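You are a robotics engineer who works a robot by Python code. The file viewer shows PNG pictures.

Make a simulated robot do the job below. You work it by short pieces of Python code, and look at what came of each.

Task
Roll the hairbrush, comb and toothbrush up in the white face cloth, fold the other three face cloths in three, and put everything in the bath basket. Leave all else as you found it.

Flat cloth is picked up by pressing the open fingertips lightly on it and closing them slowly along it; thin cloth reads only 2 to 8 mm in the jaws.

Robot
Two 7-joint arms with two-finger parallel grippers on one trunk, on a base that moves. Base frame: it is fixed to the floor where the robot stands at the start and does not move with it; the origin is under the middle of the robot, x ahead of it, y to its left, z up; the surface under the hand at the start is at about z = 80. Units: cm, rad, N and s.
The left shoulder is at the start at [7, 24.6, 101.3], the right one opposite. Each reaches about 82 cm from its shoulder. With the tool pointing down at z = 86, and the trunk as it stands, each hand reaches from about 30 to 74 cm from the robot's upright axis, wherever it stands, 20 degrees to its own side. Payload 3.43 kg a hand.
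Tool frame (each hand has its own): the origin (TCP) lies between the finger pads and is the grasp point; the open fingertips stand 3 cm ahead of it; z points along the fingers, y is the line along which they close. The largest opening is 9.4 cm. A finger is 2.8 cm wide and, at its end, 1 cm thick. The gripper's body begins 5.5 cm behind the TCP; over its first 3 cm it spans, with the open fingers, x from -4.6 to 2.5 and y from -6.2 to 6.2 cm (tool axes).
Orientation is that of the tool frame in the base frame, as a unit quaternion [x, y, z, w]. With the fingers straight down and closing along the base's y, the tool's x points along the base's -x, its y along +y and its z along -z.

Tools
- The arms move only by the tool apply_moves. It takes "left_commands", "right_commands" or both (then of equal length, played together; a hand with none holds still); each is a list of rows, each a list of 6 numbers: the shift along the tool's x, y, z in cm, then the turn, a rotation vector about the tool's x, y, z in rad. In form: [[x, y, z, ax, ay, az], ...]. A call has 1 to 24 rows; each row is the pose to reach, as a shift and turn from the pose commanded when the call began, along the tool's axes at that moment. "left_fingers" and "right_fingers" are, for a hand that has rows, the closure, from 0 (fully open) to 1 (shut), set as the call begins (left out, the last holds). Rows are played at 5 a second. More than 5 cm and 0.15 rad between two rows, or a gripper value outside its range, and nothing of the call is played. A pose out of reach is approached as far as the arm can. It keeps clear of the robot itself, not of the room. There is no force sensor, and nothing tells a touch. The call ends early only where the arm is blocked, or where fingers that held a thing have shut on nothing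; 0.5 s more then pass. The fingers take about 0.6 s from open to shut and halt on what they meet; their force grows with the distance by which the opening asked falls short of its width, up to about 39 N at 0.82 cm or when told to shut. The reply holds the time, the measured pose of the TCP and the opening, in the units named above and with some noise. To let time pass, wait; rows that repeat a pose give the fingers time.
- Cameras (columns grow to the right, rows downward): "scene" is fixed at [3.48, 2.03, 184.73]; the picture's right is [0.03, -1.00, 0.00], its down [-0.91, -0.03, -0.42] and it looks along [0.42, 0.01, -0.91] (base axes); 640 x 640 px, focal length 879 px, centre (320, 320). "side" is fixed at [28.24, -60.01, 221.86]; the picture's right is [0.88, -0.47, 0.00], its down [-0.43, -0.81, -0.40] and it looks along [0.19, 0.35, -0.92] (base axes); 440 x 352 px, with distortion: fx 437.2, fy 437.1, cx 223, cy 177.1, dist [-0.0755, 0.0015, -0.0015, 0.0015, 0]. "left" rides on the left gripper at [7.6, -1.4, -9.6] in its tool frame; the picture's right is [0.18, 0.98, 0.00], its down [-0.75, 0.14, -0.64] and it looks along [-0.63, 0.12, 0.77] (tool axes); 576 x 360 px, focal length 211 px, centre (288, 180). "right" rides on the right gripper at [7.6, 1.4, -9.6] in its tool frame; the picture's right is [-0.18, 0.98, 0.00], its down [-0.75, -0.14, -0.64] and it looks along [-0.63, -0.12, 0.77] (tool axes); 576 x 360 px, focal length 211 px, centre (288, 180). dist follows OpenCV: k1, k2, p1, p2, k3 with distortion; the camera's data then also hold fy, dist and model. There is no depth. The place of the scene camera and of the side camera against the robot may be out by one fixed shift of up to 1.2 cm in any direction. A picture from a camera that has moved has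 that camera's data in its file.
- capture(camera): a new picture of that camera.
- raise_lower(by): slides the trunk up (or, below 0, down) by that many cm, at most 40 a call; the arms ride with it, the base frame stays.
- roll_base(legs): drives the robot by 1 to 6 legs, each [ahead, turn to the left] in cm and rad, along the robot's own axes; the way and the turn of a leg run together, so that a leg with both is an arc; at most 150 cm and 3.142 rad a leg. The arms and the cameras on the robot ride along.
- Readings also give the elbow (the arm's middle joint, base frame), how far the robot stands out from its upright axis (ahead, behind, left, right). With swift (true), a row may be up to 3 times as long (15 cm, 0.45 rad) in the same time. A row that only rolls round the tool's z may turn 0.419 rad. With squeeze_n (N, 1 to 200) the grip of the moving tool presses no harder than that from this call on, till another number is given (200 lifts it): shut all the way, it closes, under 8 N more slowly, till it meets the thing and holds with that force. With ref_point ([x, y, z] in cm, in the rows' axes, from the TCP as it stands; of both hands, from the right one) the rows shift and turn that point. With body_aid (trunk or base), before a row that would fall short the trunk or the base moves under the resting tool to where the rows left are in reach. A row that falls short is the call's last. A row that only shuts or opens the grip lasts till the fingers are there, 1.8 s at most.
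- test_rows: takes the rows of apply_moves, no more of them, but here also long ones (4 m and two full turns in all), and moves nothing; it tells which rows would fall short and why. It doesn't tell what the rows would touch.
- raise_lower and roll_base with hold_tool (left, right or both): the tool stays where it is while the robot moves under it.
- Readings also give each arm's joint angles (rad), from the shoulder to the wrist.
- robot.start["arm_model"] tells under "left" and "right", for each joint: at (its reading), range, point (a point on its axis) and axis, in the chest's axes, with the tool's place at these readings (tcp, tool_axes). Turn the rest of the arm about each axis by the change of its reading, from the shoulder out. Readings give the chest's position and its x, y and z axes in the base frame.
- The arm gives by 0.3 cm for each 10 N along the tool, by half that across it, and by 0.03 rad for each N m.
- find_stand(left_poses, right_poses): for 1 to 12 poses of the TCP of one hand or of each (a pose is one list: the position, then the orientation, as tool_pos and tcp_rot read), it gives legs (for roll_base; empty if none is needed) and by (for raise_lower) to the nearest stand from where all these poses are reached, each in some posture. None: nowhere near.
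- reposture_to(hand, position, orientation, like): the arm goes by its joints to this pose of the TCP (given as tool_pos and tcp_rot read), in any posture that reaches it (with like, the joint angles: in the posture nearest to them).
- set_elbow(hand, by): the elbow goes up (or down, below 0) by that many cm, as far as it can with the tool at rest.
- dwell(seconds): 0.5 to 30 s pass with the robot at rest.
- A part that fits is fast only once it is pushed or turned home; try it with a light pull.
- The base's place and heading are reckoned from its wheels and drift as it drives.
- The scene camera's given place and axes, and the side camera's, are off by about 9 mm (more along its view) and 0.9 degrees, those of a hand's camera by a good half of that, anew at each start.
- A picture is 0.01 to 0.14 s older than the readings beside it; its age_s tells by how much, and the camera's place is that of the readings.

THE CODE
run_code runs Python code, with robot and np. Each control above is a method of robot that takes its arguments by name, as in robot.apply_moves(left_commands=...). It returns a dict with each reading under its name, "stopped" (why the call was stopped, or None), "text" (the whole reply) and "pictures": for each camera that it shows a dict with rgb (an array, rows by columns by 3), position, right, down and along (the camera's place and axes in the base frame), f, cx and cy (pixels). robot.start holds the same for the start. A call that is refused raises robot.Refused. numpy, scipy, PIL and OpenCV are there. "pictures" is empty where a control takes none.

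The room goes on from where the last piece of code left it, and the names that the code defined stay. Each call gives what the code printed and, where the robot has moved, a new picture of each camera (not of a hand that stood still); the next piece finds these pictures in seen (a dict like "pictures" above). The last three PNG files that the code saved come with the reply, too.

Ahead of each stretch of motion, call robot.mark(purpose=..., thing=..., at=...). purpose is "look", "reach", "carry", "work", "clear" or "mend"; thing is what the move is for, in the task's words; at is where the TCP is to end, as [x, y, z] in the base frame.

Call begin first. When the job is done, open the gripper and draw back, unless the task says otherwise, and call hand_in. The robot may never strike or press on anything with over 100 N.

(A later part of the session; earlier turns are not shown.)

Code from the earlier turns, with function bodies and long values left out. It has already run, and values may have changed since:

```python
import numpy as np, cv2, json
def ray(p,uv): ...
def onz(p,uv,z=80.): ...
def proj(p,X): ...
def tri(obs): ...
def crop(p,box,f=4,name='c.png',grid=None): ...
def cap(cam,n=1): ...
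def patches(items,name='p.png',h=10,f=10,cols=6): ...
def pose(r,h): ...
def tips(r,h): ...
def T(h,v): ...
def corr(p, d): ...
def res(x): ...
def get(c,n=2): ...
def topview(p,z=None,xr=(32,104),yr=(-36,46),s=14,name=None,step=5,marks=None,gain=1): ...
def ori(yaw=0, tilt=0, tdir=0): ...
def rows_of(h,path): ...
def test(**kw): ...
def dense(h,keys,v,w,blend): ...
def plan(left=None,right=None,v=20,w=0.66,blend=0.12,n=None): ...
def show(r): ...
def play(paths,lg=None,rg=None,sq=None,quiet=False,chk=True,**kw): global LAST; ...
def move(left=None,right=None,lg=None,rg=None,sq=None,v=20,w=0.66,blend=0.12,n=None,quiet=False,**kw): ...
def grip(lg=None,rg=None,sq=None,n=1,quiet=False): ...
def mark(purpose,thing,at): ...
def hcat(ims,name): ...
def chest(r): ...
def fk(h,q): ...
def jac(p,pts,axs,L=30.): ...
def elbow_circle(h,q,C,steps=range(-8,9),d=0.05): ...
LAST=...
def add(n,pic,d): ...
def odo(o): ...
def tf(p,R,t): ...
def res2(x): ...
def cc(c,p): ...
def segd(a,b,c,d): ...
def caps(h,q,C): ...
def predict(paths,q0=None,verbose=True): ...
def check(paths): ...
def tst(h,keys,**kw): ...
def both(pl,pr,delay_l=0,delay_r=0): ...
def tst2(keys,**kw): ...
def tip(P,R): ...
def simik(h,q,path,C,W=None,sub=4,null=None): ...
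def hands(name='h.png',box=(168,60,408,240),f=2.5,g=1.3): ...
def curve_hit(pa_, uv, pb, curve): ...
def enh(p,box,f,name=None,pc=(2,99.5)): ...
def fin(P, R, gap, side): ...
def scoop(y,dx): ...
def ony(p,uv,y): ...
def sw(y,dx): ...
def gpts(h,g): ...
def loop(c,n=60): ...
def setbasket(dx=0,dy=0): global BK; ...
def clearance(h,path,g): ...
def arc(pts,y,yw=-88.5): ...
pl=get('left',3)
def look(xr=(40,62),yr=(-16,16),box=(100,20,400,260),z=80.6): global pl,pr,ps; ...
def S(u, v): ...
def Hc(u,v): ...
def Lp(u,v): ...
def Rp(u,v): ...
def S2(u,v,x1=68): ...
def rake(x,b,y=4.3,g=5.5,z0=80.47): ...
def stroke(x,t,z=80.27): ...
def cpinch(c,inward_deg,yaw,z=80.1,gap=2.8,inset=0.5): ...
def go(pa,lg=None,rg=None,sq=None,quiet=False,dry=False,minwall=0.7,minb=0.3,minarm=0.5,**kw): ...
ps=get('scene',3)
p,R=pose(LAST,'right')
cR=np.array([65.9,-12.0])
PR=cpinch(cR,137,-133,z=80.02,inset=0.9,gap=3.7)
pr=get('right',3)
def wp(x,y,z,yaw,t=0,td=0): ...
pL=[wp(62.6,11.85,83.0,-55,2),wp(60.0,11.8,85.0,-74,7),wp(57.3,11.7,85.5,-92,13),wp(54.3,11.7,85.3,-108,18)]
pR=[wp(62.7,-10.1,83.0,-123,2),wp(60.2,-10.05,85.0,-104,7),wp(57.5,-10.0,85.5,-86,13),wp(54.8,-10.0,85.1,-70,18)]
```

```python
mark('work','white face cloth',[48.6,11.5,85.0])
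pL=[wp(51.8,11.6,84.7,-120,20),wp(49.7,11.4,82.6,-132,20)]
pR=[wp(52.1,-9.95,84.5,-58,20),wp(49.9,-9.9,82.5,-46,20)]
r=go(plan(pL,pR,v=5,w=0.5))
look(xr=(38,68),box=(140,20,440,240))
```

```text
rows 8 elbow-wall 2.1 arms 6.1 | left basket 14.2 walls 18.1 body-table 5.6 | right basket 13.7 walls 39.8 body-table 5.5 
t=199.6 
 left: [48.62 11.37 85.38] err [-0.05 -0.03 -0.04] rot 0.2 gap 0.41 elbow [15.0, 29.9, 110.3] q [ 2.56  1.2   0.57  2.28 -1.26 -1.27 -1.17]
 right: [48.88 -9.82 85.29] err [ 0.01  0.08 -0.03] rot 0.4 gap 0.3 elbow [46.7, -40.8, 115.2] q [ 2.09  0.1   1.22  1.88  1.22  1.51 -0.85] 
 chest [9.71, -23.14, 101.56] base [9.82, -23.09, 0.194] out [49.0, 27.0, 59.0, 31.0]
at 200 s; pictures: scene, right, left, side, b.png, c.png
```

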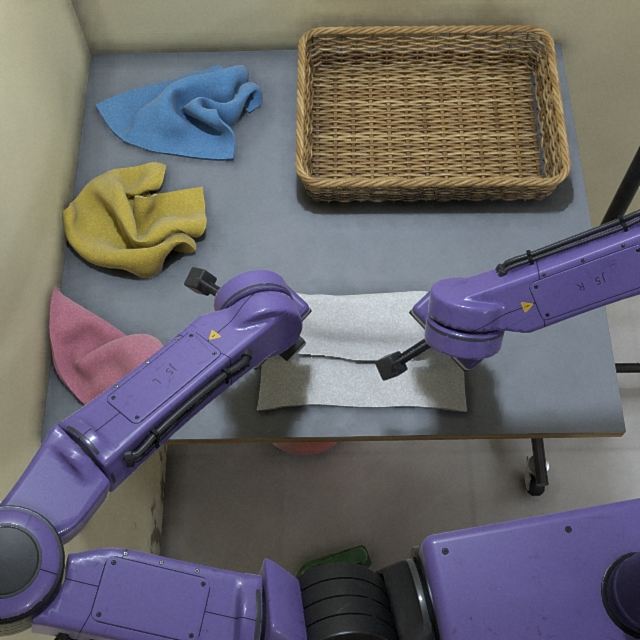

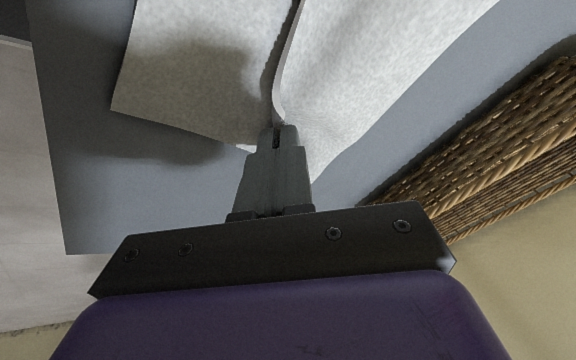

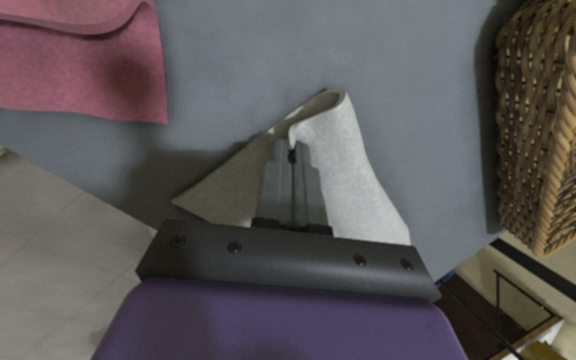

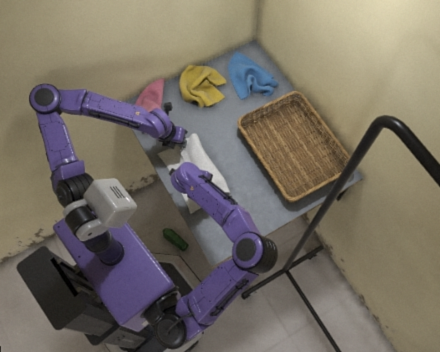

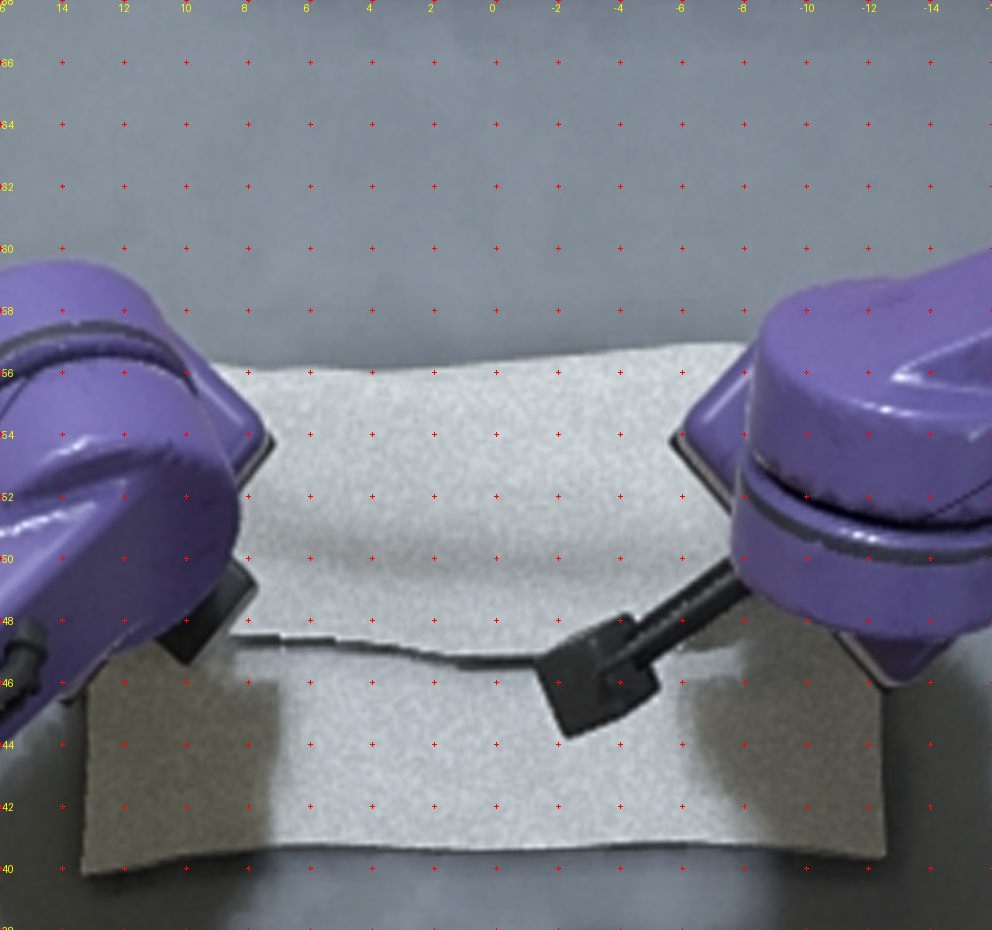

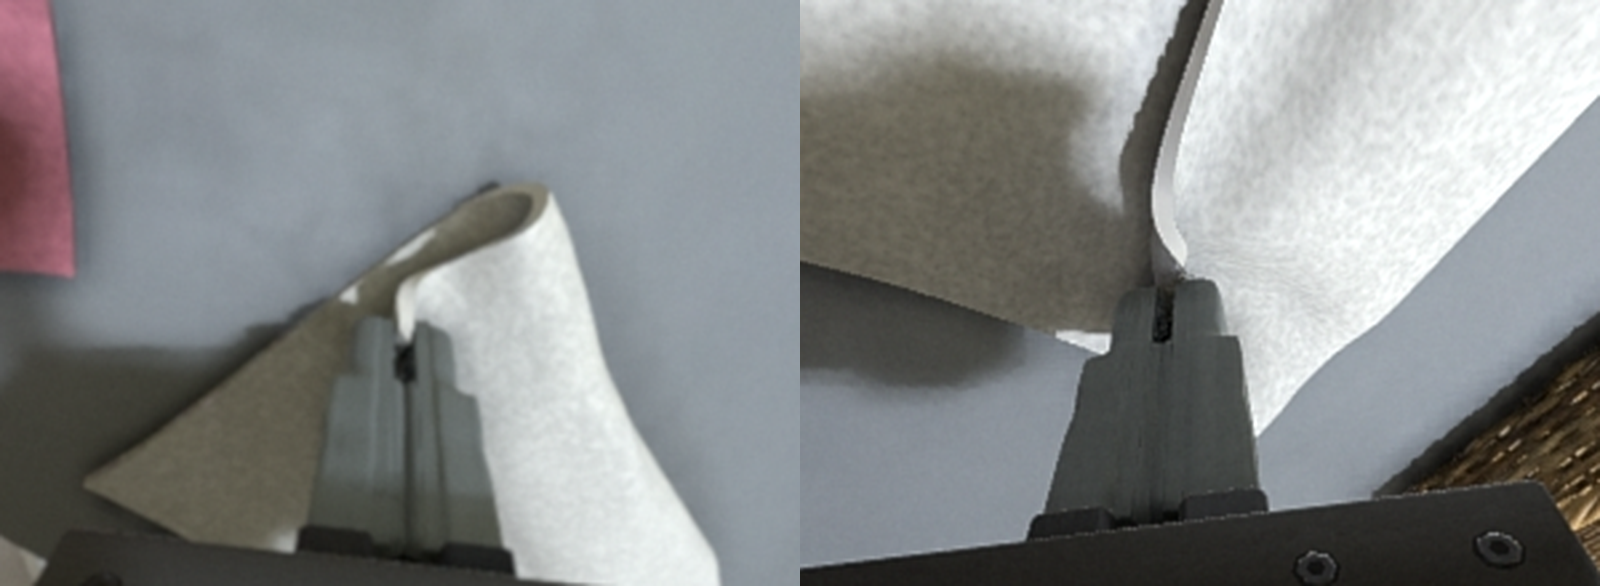

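```python
mark('work','white face cloth',[51.1,11.8,84.1])
pL=[wp(49.9,11.7,81.5,-124,13),wp(51.3,11.8,81.15,-107,5)]
pR=[wp(50.3,-10.2,81.5,-54,13),wp(51.8,-10.3,81.2,-70,5)]
r=go(plan(pL,pR,v=3.5,w=0.45))
look(xr=(38,62),box=(140,20,440,240))
```

```text
rows 8 elbow-wall 2.2 arms 6.4 | left basket 13.8 walls 18.0 body-table 5.0 | right basket 12.7 walls 40.0 body-table 5.0 
t=201.7 
 left: [50.93 11.71 84.18] err [-0.11 -0.09  0.04] rot 0.5 gap 0.41 elbow [21.4, 26.4, 114.8] q [ 2.45  0.9   0.59  2.01 -0.87 -1.29 -0.92]
 right: [ 51.5  -10.25  84.31] err [-0.04  0.05  0.12] rot 0.3 gap 0.3 elbow [48.7, -42.9, 111.3] q [ 1.95  0.18  1.26  1.71  1.38  1.54 -0.73] 
 chest [9.64, -23.17, 101.56] base [9.82, -23.09, 0.194] out [52.0, 27.0, 54.0, 33.0]
at 202 s; pictures: scene, right, left, side, b.png, c.png
```

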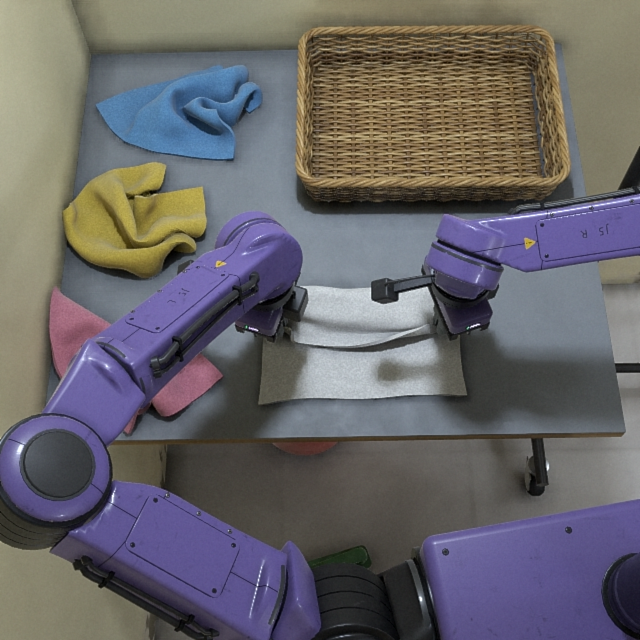

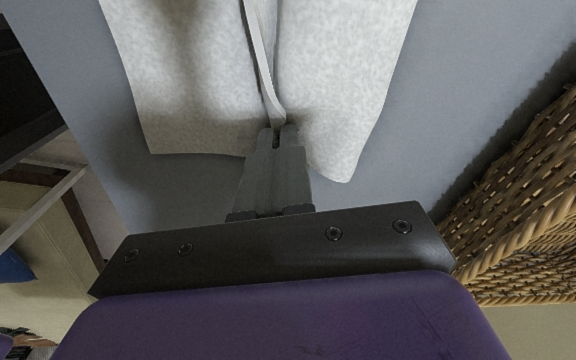

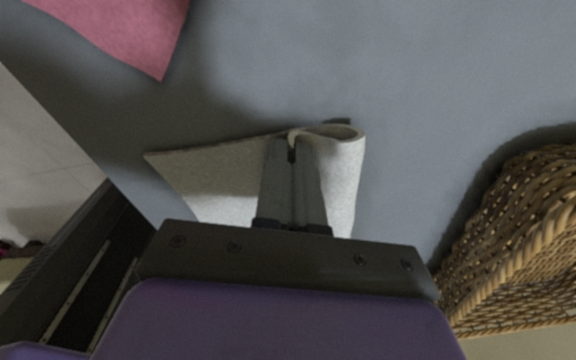

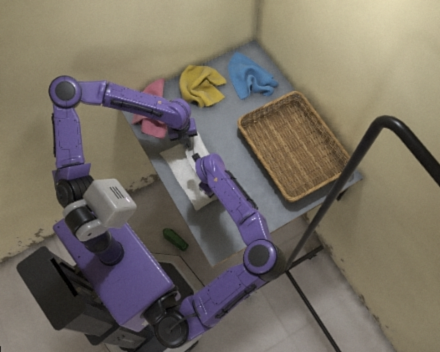

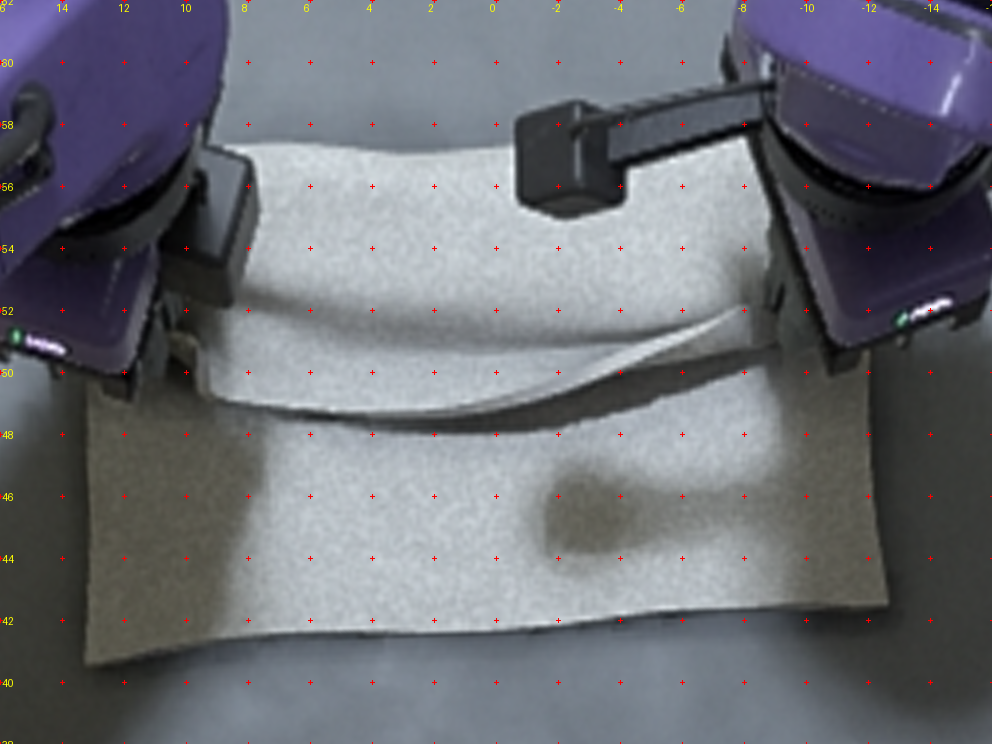

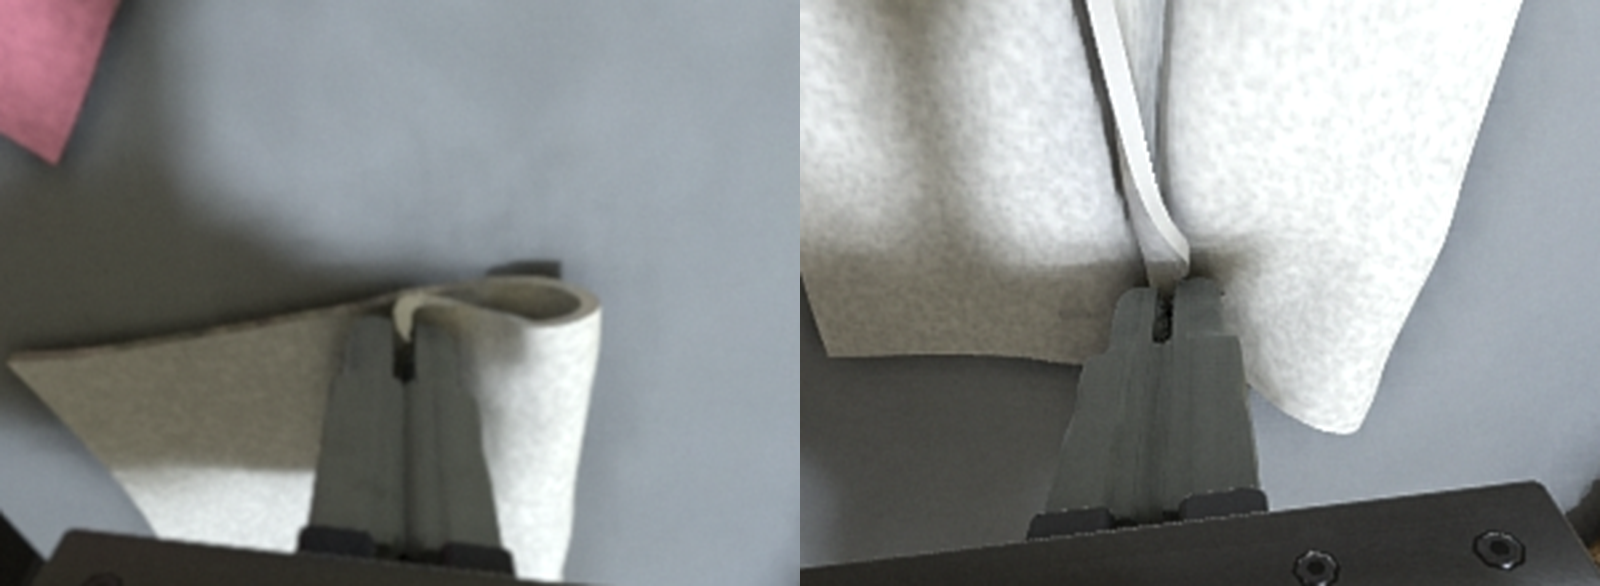

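```python
mark('work','white face cloth',[52.3,11.8,85.3])
pL=[wp(51.5,11.8,81.8,-110,8),wp(52.5,11.8,82.3,-117,15),wp(53.4,11.8,82.5,-122,20)]
pR=[wp(52.0,-10.3,81.9,-67,8),wp(53.0,-10.3,82.3,-61,15),wp(53.8,-10.3,82.5,-56,20)]
r=go(plan(pL,pR,v=2.5,w=0.35,blend=0.08))
look(xr=(38,62),box=(140,20,440,240))
```

```text
rows 7 elbow-wall 3.7 arms 6.5 | left basket 14.0 walls 18.0 body-table 5.2 | right basket 12.8 walls 40.1 body-table 5.2 
t=203.4 
 left: [52.37 11.77 85.36] err [-0.   -0.03  0.04] rot 0.2 gap 0.41 elbow [18.3, 28.5, 112.6] q [ 2.48  1.05  0.61  2.14 -1.21 -1.16 -1.07]
 right: [ 52.76 -10.18  85.31] err [-0.01  0.12 -0.01] rot 0.3 gap 0.26 elbow [47.3, -41.9, 114.3] q [ 2.06  0.13  1.19  1.8   1.21  1.5  -0.79] 
 chest [9.71, -23.14, 101.53] base [9.82, -23.09, 0.194] out [52.0, 27.0, 57.0, 32.0]
at 203 s; pictures: scene, right, left, side, b.png, c.png
```

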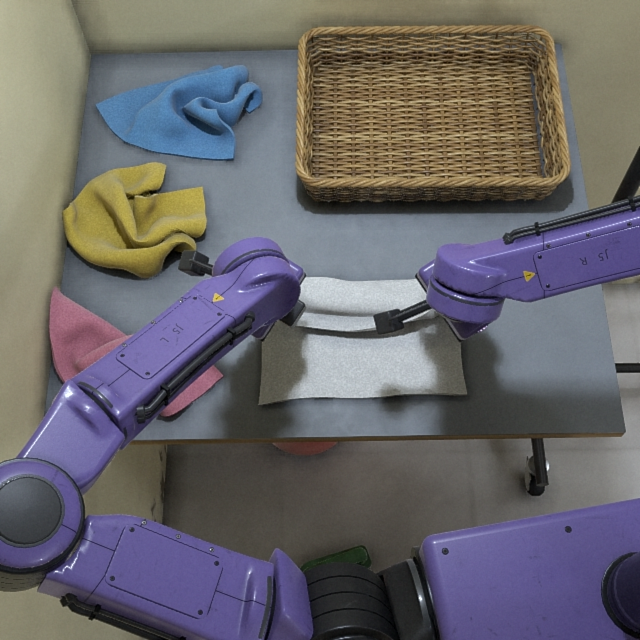

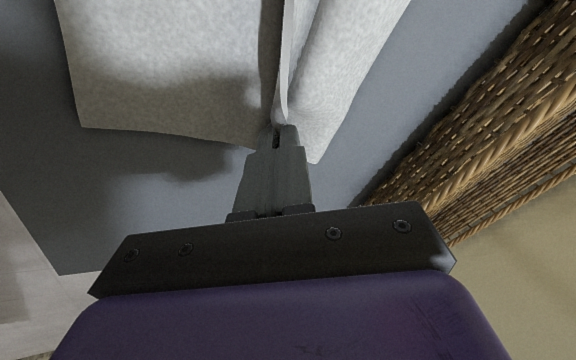

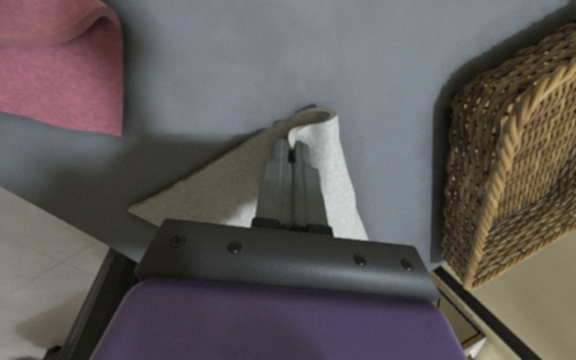

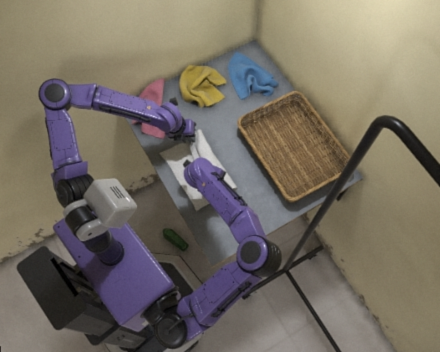

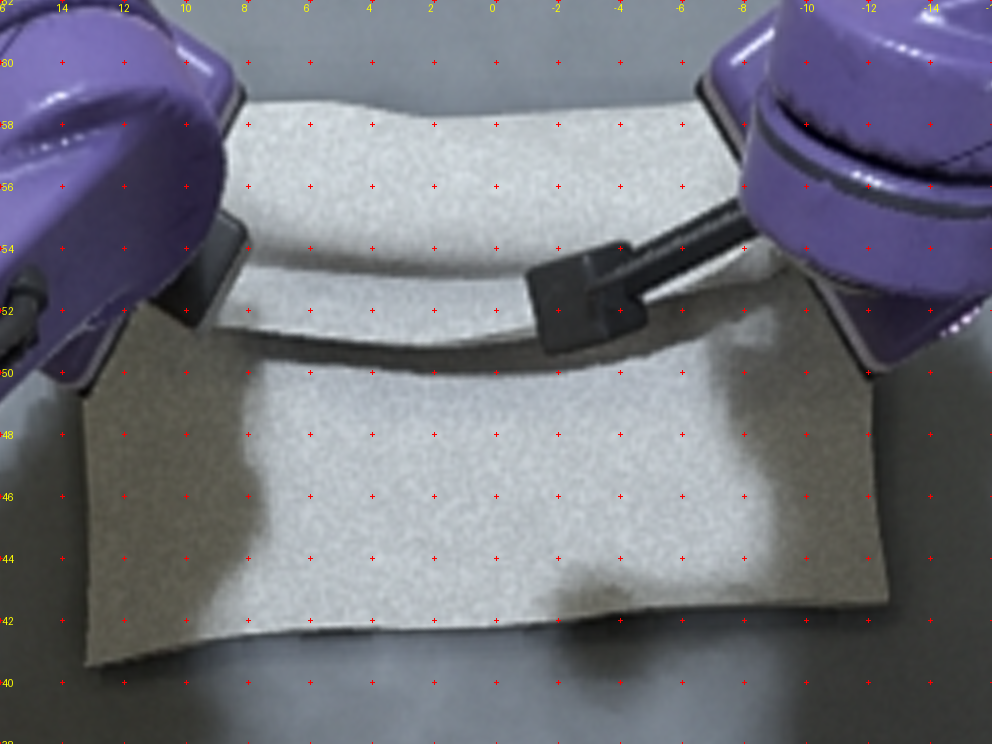

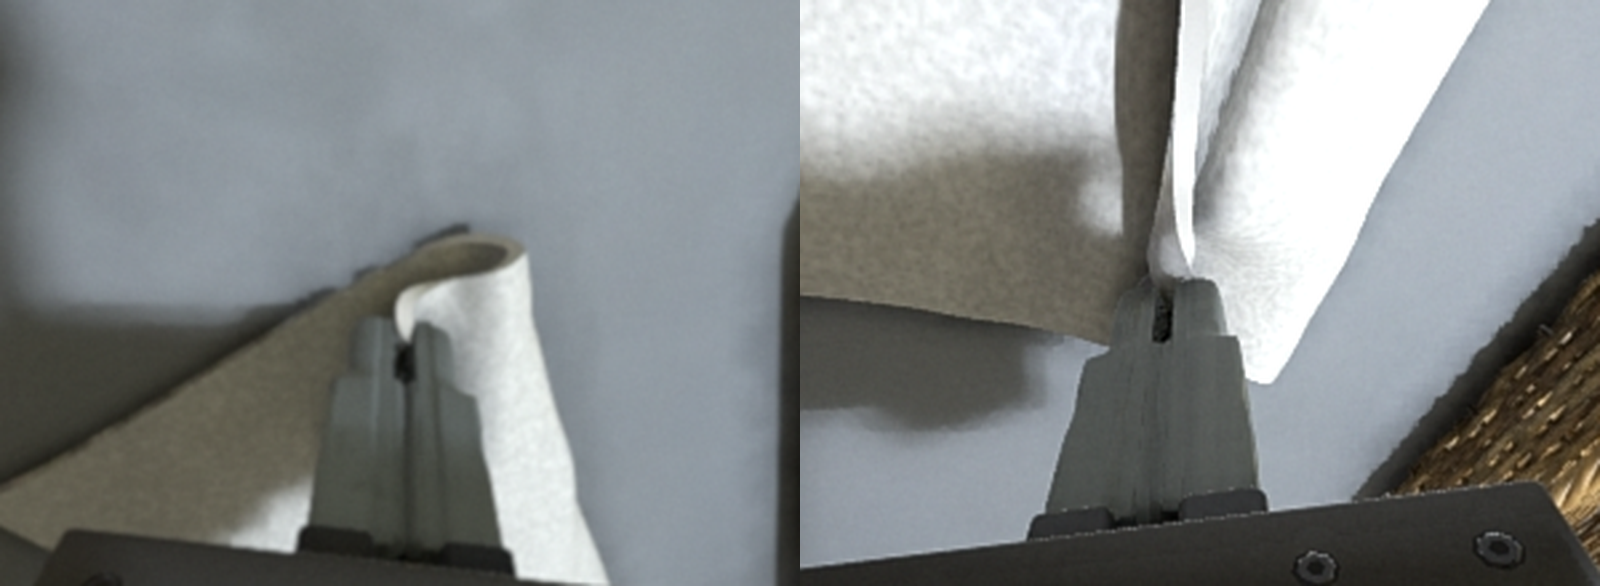

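```python
mark('work','white face cloth',[54.1,11.75,86.0])
pL=[wp(54.5,11.8,82.8,-125,22),wp(55.4,11.7,83.2,-128,25)]
pR=[wp(54.7,-10.3,82.8,-53,22),wp(55.5,-10.1,83.1,-50,25)]
r=go(plan(pL,pR,v=2.5,w=0.35,blend=0.08))
look(xr=(38,62),box=(140,20,440,240))
```

```text
rows 6 elbow-wall 3.6 arms 7.3 | left basket 12.7 walls 18.6 body-table 5.6 | right basket 12.8 walls 40.5 body-table 5.6 
t=205.3 
 left: [54.08 11.63 85.92] err [-0.05 -0.07  0.  ] rot 0.4 gap 0.41 elbow [18.4, 28.5, 112.4] q [ 2.46  1.05  0.62  2.13 -1.31 -1.09 -1.15]
 right: [ 54.27 -10.03  85.75] err [ 0.04  0.07 -0.07] rot 0.4 gap 0.26 elbow [46.8, -41.3, 115.1] q [ 2.1   0.11  1.16  1.79  1.16  1.48 -0.86] 
 chest [9.73, -23.15, 101.53] base [9.82, -23.09, 0.194] out [53.0, 27.0, 57.0, 32.0]
at 206 s; pictures: scene, right, left, side, b.png, c.png
```

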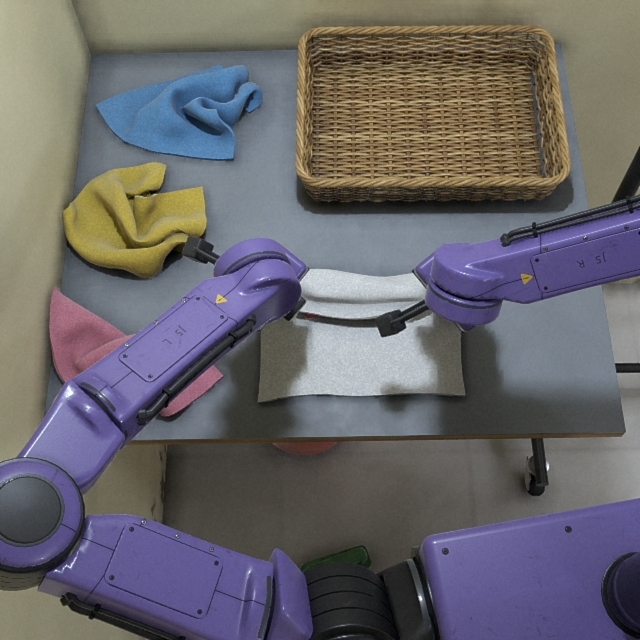

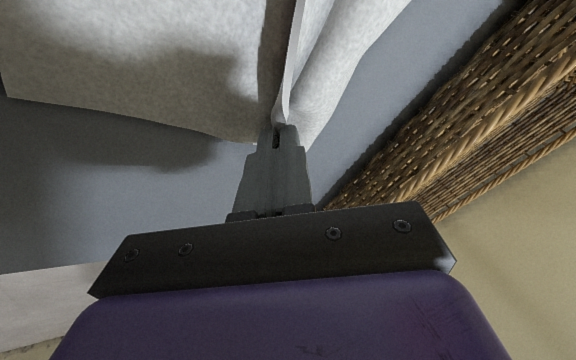

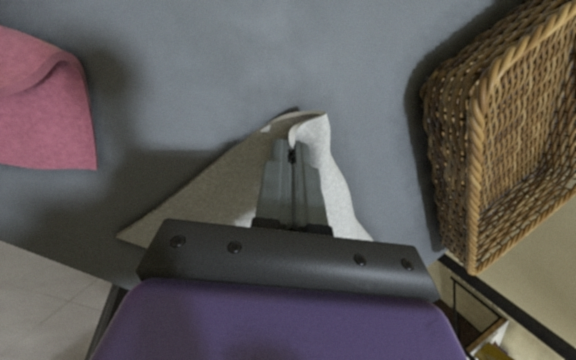

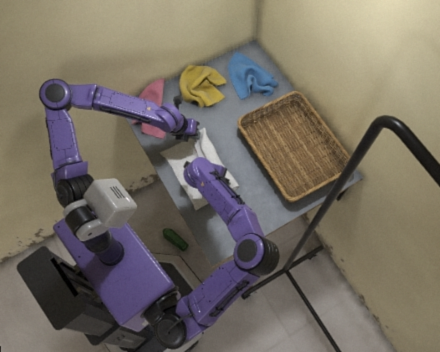

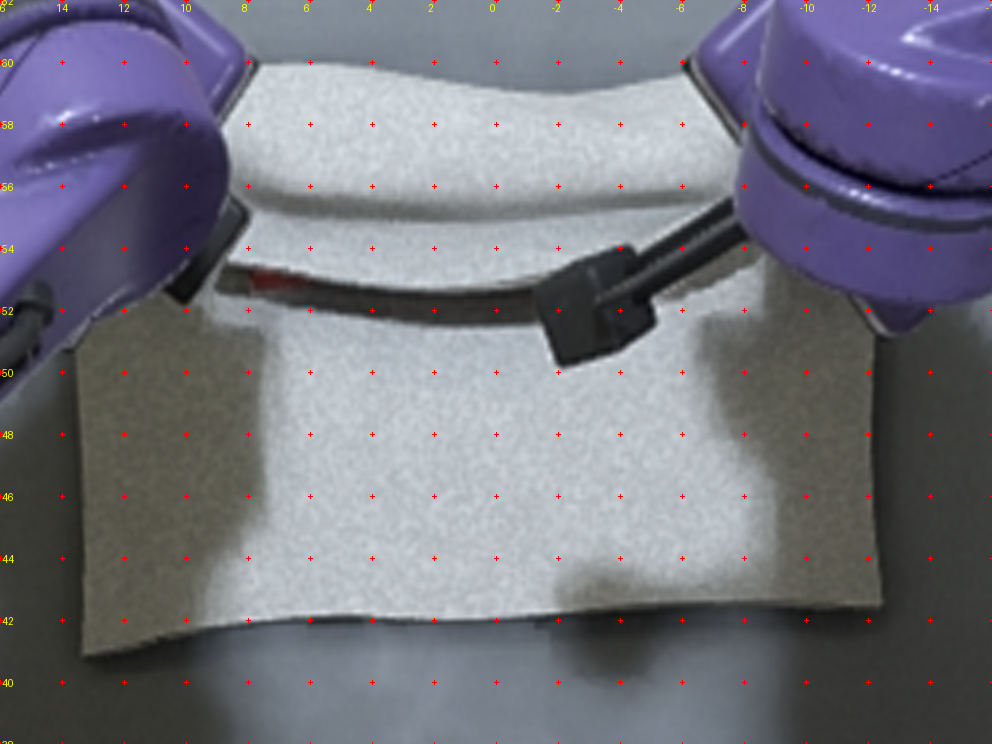

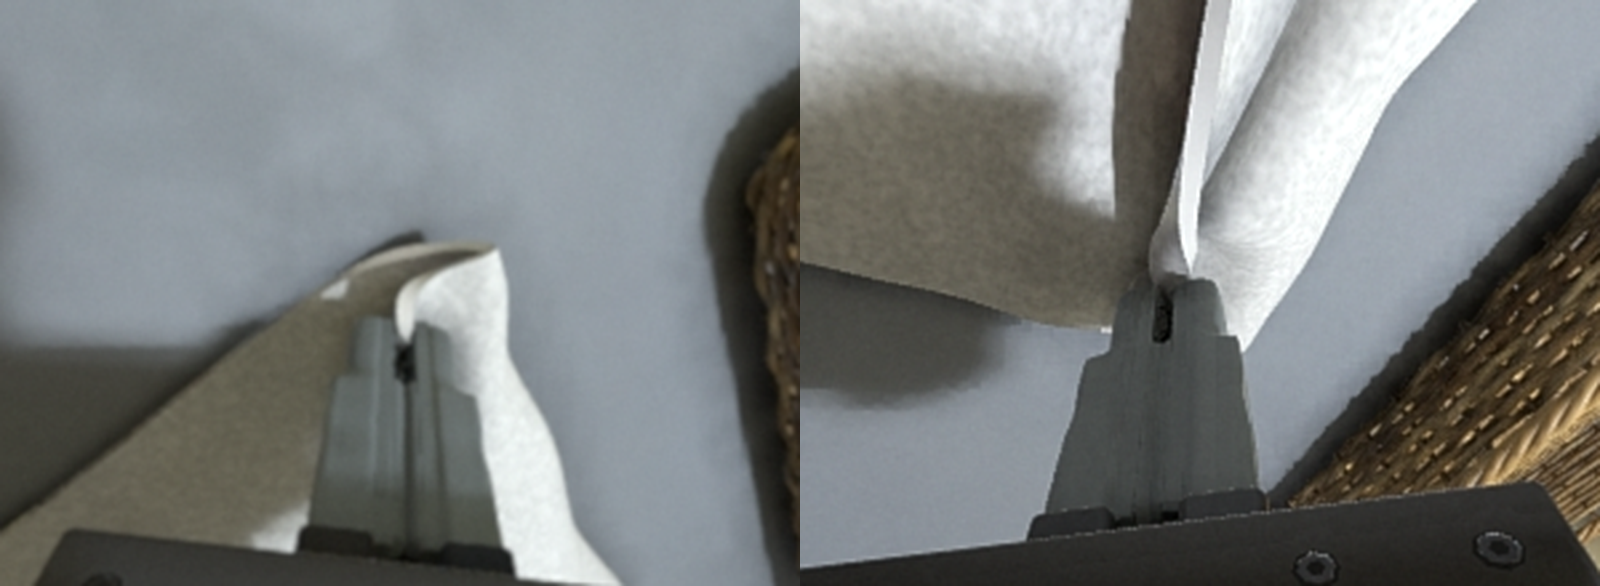

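```python
pL=[wp(56.4,11.65,83.4,-128,25)]
pR=[wp(56.3,-10.0,83.3,-50,25)]
go(plan(pL,pR,v=2.5,w=0.35,blend=0.08),quiet=True)
mark('clear','white face cloth',[52.5,12.8,88])
grip(2.6,2.6,quiet=True)
pL=[wp(54.6,12.8,85.6,-125,20)]
pR=[wp(54.5,-11.2,85.6,-53,20)]
r=go(plan(pL,pR,v=7))
look(xr=(38,62),box=(140,20,440,240))
```

```text
rows 4 elbow-wall 3.7 arms 7.4 | left basket 11.7 walls 19.1 body-table 5.9 | right basket 11.9 walls 40.7 body-table 5.9 
rows 4 elbow-wall 3.9 arms 7.7 | left basket 11.1 walls 17.8 body-table 6.1 | right basket 11.3 walls 40.8 body-table 6.0 
t=209.2 
 left: [53.54 12.76 88.45] err [-0.03 -0.04  0.03] rot 0.3 gap 2.63 elbow [18.0, 28.3, 113.0] q [ 2.51  1.05  0.65  2.07 -1.1  -1.23 -1.18]
 right: [ 53.51 -11.21  88.4 ] err [ 0.04 -0.01 -0.02] rot 0.2 gap 2.55 elbow [46.7, -43.5, 115.7] q [ 2.12  0.18  1.22  1.81  1.26  1.52 -0.91] 
 chest [9.71, -23.18, 101.46] base [9.82, -23.09, 0.194] out [54.0, 27.0, 57.0, 33.0]
at 209 s; pictures: scene, right, left, side, b.png, c.png
```

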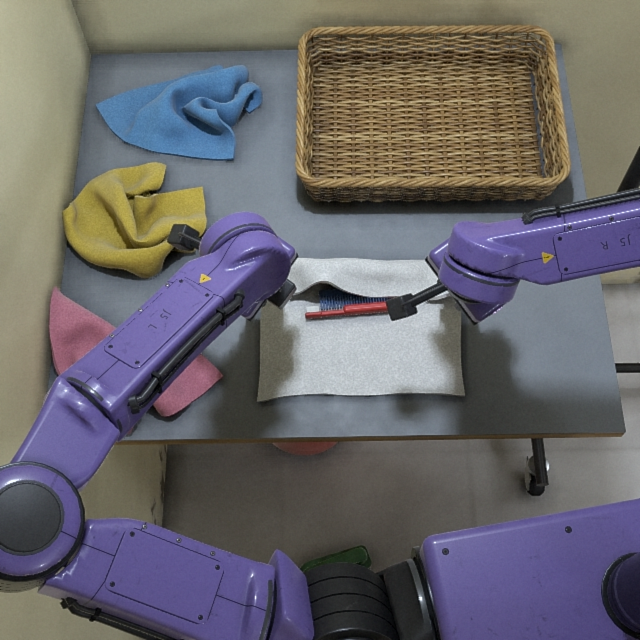

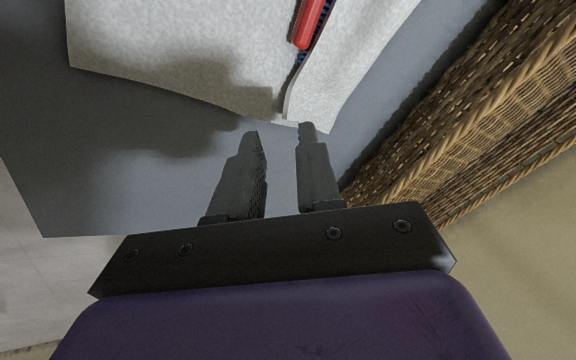

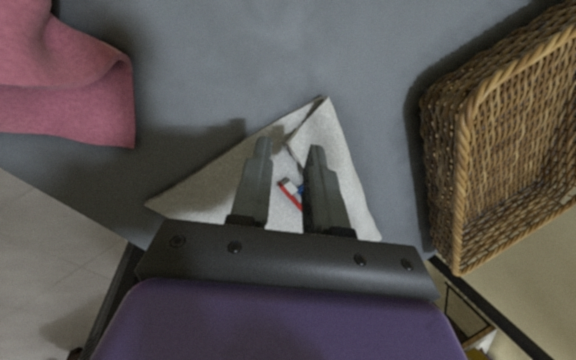

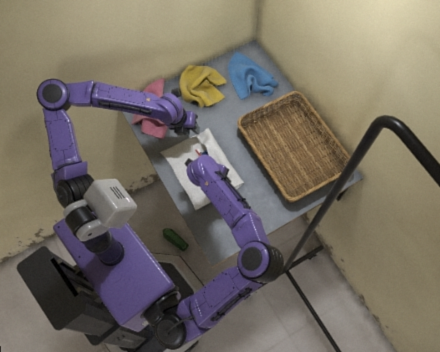

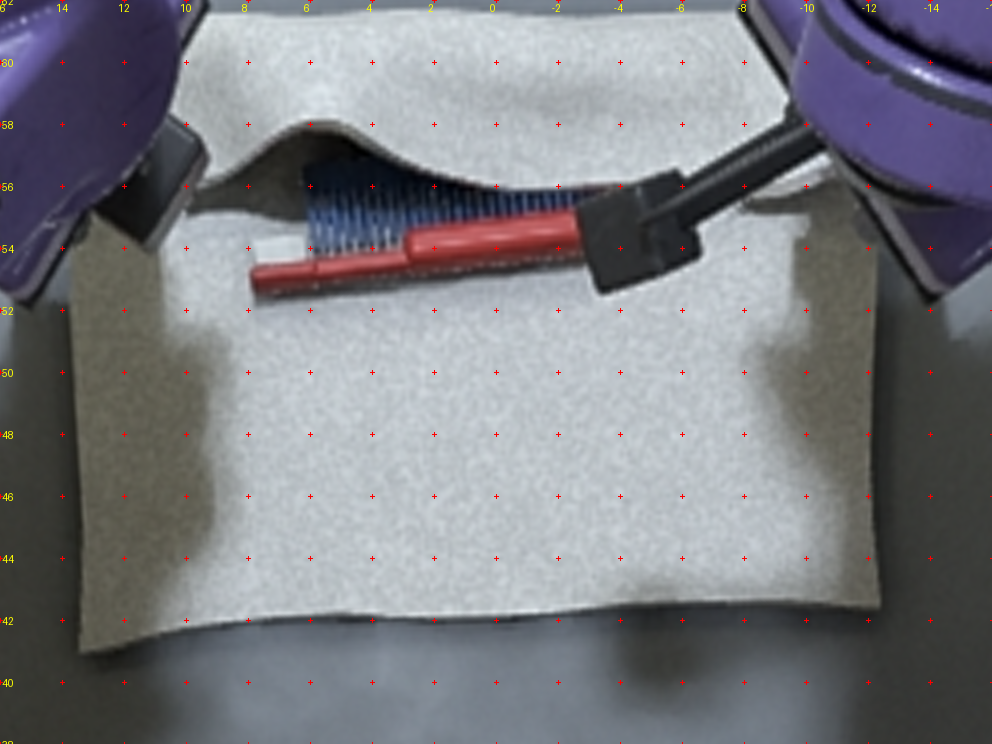

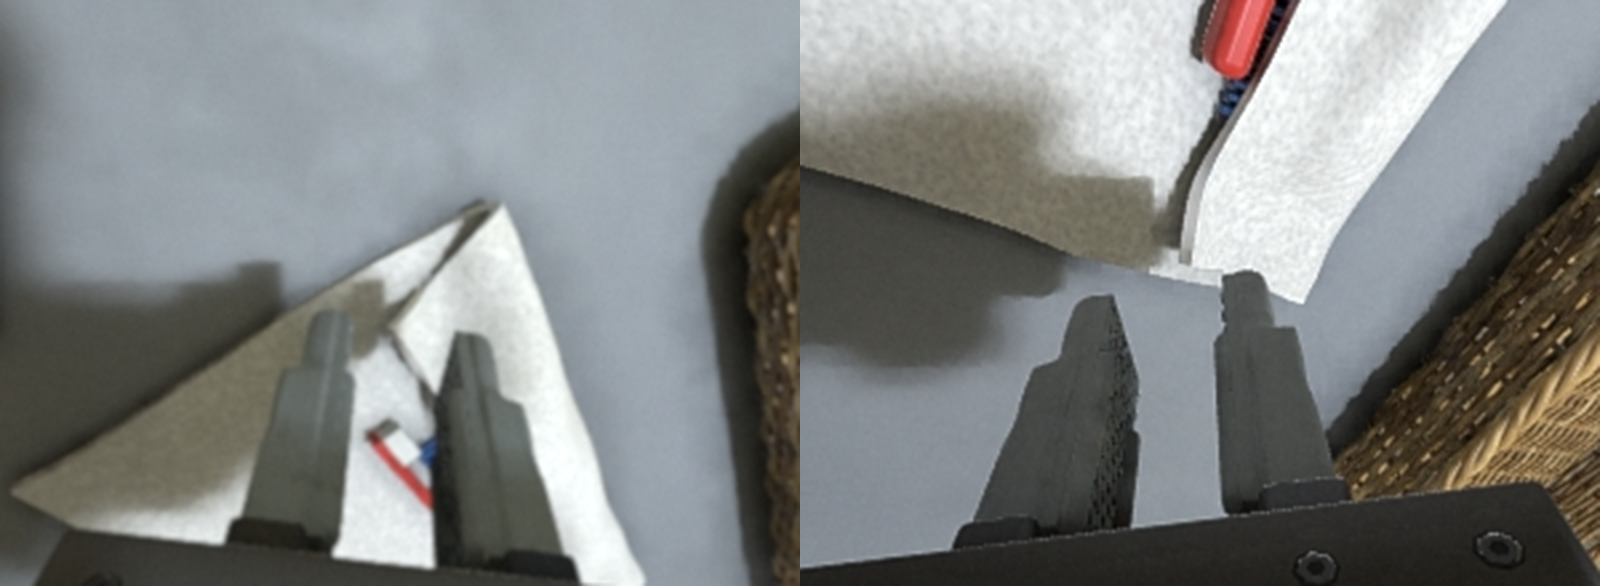

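```python
cL=onz(pl,(145,204),80.33);cR=onz(pr,(70,66),80.33);print(cL,cR,onz(ps,S2(80,653,62),80.33),onz(ps,S2(880,607,62),80.33))
cL=onz(ps,S2(80,653,62),80.33);cR=onz(ps,S2(880,607,62),80.33)
PL=cpinch(cL,-42,-132,z=80.08,inset=0.9,gap=3.6);PR=cpinch(cR,47,-43,z=80.02,inset=0.9,gap=3.6)
up=lambda P,d:(P[0]+[0,0,d],P[1])
pa=plan([wp(47,12.4,84.6,-130,6),up(PL,2.0)],[wp(48,-11,84.6,-47,6),up(PR,2.0)],v=14)
w=go(pa,3.6,3.6,dry=True);predict(pa)
```

```text
[41.51 13.53 80.33] [ 42.64 -12.41  80.33] [41.04 13.45 80.33] [ 42.53 -12.42  80.33]
rows 6 elbow-wall 2.8 arms 7.9 | left basket 13.2 walls 17.8 body-table 6.1 | right basket 13.1 walls 41.4 body-table 6.1 
rows 6 wall 2.8 arms 7.9 body-cam low 89.7 body
  left end q [ 2.62  1.13  0.52  2.24 -0.84 -1.55 -1.19] elbow [ 15.52  29.16 112.1 ] margin 0.27 j4 min|j6| 1.27 err 0.00
  right end q [ 1.98  0.17  1.31  1.86  1.47  1.54 -1.06] elbow [ 48.29 -42.77 112.23] margin 0.58 j2 min|j6| 1.53 err 0.00
at 209 s; pictures: scene, side
```

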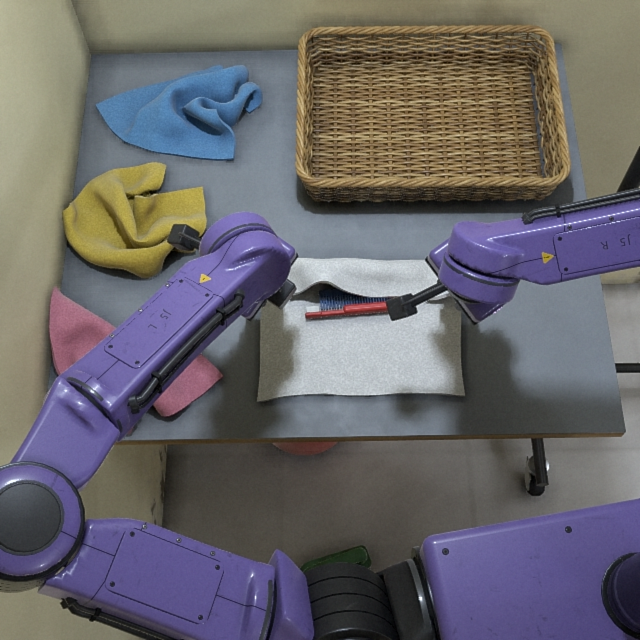

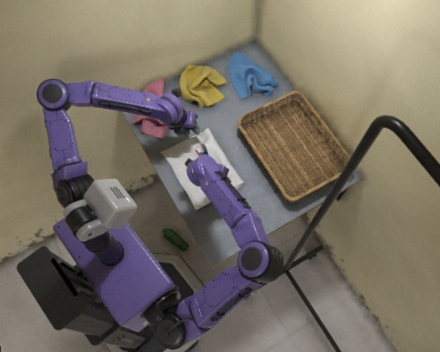

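```python
cL=np.array([41.2,13.48]);cR=np.array([42.58,-12.42])
PL=cpinch(cL,-42,-132,z=80.08,inset=0.8,gap=3.5);PR=cpinch(cR,47,-43,z=80.02,inset=0.8,gap=3.5)
mark('reach','white face cloth',PL[0])
pa=plan([wp(47,12.4,84.6,-130,6),up(PL,1.6)],[wp(48,-11,84.6,-47,6),up(PR,1.6)],v=14)
pb=[up(PL,0.6),PL],[up(PR,0.6),PR]
pa={'left':pa['left']+pb[0],'right':pa['right']+pb[1]}
go(pa,3.5,3.5,200,quiet=True);show(LAST)
mark('work','white face cloth',PL[0])
r=go(plan([PL],[PR],n=1),0,0,7)
look(xr=(38,64),box=(140,20,440,240))
```

```text
rows 8 elbow-wall 2.7 arms 8.1 | left basket 13.2 walls 17.8 body-table 4.1 | right basket 13.2 walls 41.5 body-table 4.1 
t=211.2 
 left: [43.07 11.73 83.32] err [-0.03 -0.04  0.24] rot 0.7 gap 3.51 elbow [15.9, 29.4, 111.5] q [ 2.57  1.14  0.51  2.24 -0.91 -1.5  -1.2 ]
 right: [ 44.31 -10.51  83.22] err [-0.01  0.05  0.2 ] rot 0.3 gap 3.48 elbow [48.6, -42.5, 111.4] q [ 1.95  0.17  1.28  1.86  1.44  1.5  -1.03] 
 chest [9.64, -23.2, 101.57] base [9.82, -23.09, 0.194] out [47.0, 27.0, 58.0, 33.0] 
rows 1 elbow-wall 2.8 arms 8.1 | left basket 20.6 walls 19.1 body-table 4.1 | right basket 18.4 walls 41.5 body-table 4.1 
t=213.5 
 left: [43.11 11.59 83.33] err [ 0.01 -0.18  0.25] rot 0.8 gap 0.7 elbow [15.9, 29.4, 111.6] q [ 2.57  1.13  0.51  2.25 -0.91 -1.49 -1.2 ]
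 right: [ 44.36 -10.39  83.24] err [0.04 0.17 0.22] rot 0.5 gap 0.81 elbow [48.6, -42.5, 111.4] q [ 1.95  0.17  1.28  1.86  1.44  1.5  -1.04] 
 chest [9.66, -23.21, 101.54] base [9.82, -23.09, 0.194] out [47.0, 27.0, 58.0, 33.0]
at 214 s; pictures: scene, right, left, side, b.png, c.png
```

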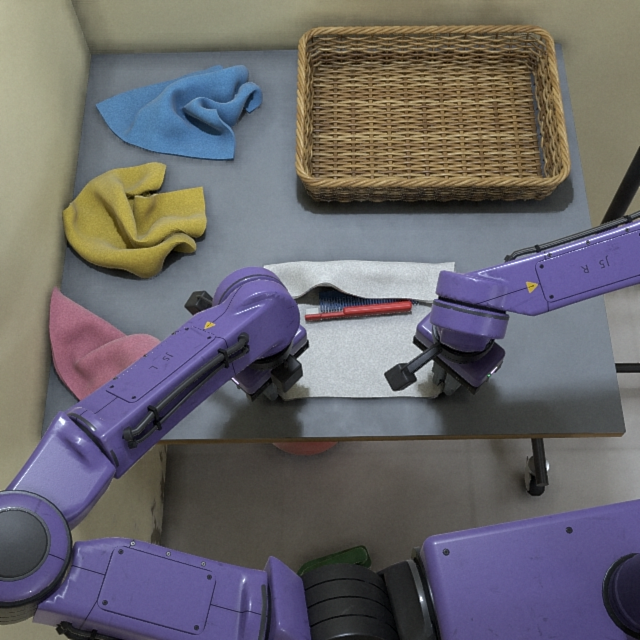

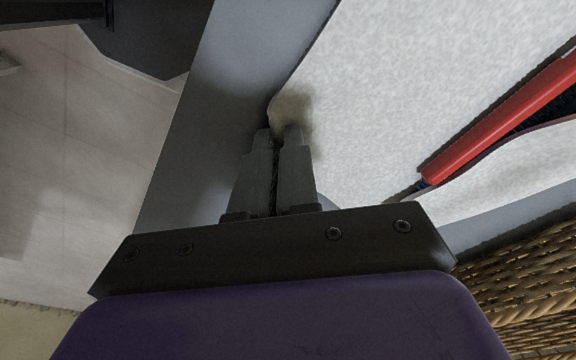

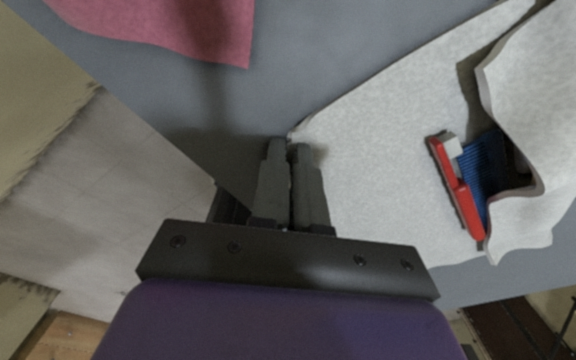

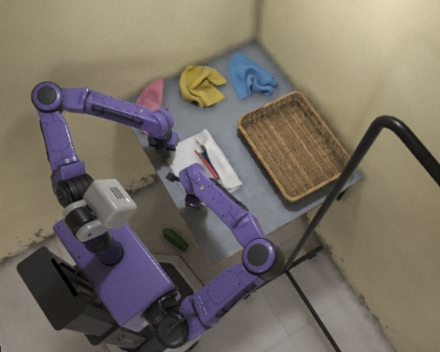

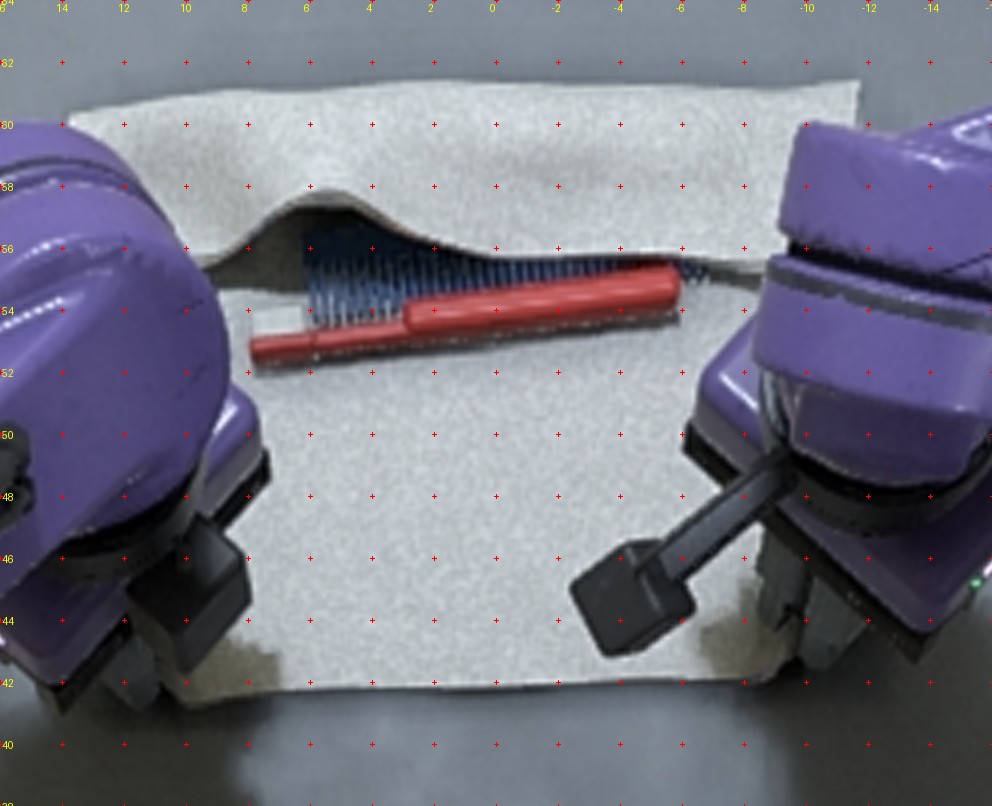

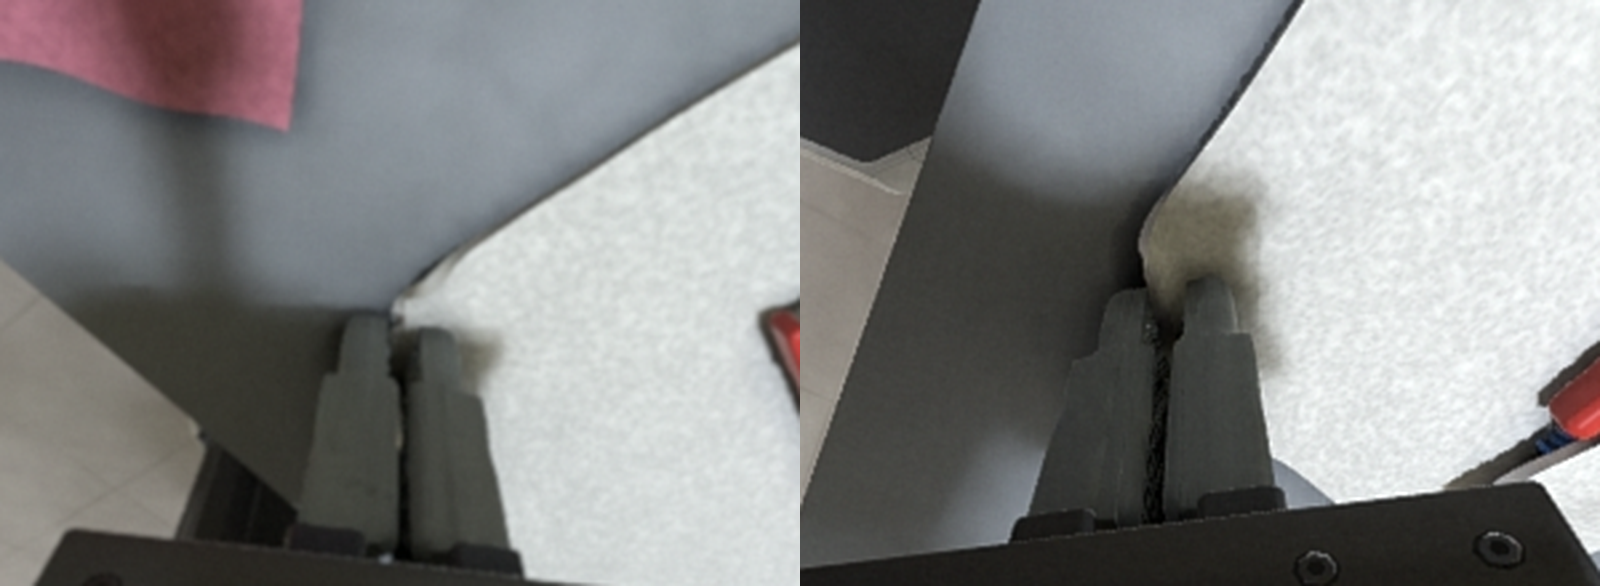

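```python
mark('work','white face cloth',[54.3,11.6,94.0])
pL=[wp(44.2,11.75,84.0,-122,-2),wp(47.0,11.7,88.0,-110,-5),wp(50.6,11.65,90.3,-99,-8),wp(54.0,11.6,91.0,-90,-10)]
pR=[wp(45.3,-10.5,83.8,-53,-2),wp(48.0,-10.4,87.7,-66,-5),wp(51.6,-10.3,90.0,-77,-8),wp(55.0,-10.2,90.7,-87,-10)]
r=go(plan(pL,pR,v=8,w=0.6),0,0,20)
look(xr=(42,68),box=(140,20,440,240))
```

```text
rows 13 elbow-wall 2.9 arms 6.2 | left basket 14.9 walls 18.0 body-table 4.6 | right basket 14.1 walls 35.2 body-table 4.5 
t=216.7 
 left: [54.46 11.58 93.96] err [-0.06 -0.02  0.01] rot 0.3 gap 0.22 elbow [25.9, 19.5, 120.3] q [ 2.49  0.56  0.57  1.58 -0.21 -1.74 -0.74]
 right: [ 55.58 -10.17  93.6 ] err [ 0.06  0.03 -0.05] rot 0.3 gap 0.44 elbow [47.7, -41.8, 113.5] q [ 2.02  0.14  1.3   1.33  1.63  1.87 -0.93] 
 chest [9.72, -23.15, 101.5] base [9.82, -23.09, 0.194] out [60.0, 27.0, 46.0, 33.0]
at 217 s; pictures: scene, right, left, side, b.png, c.png
```

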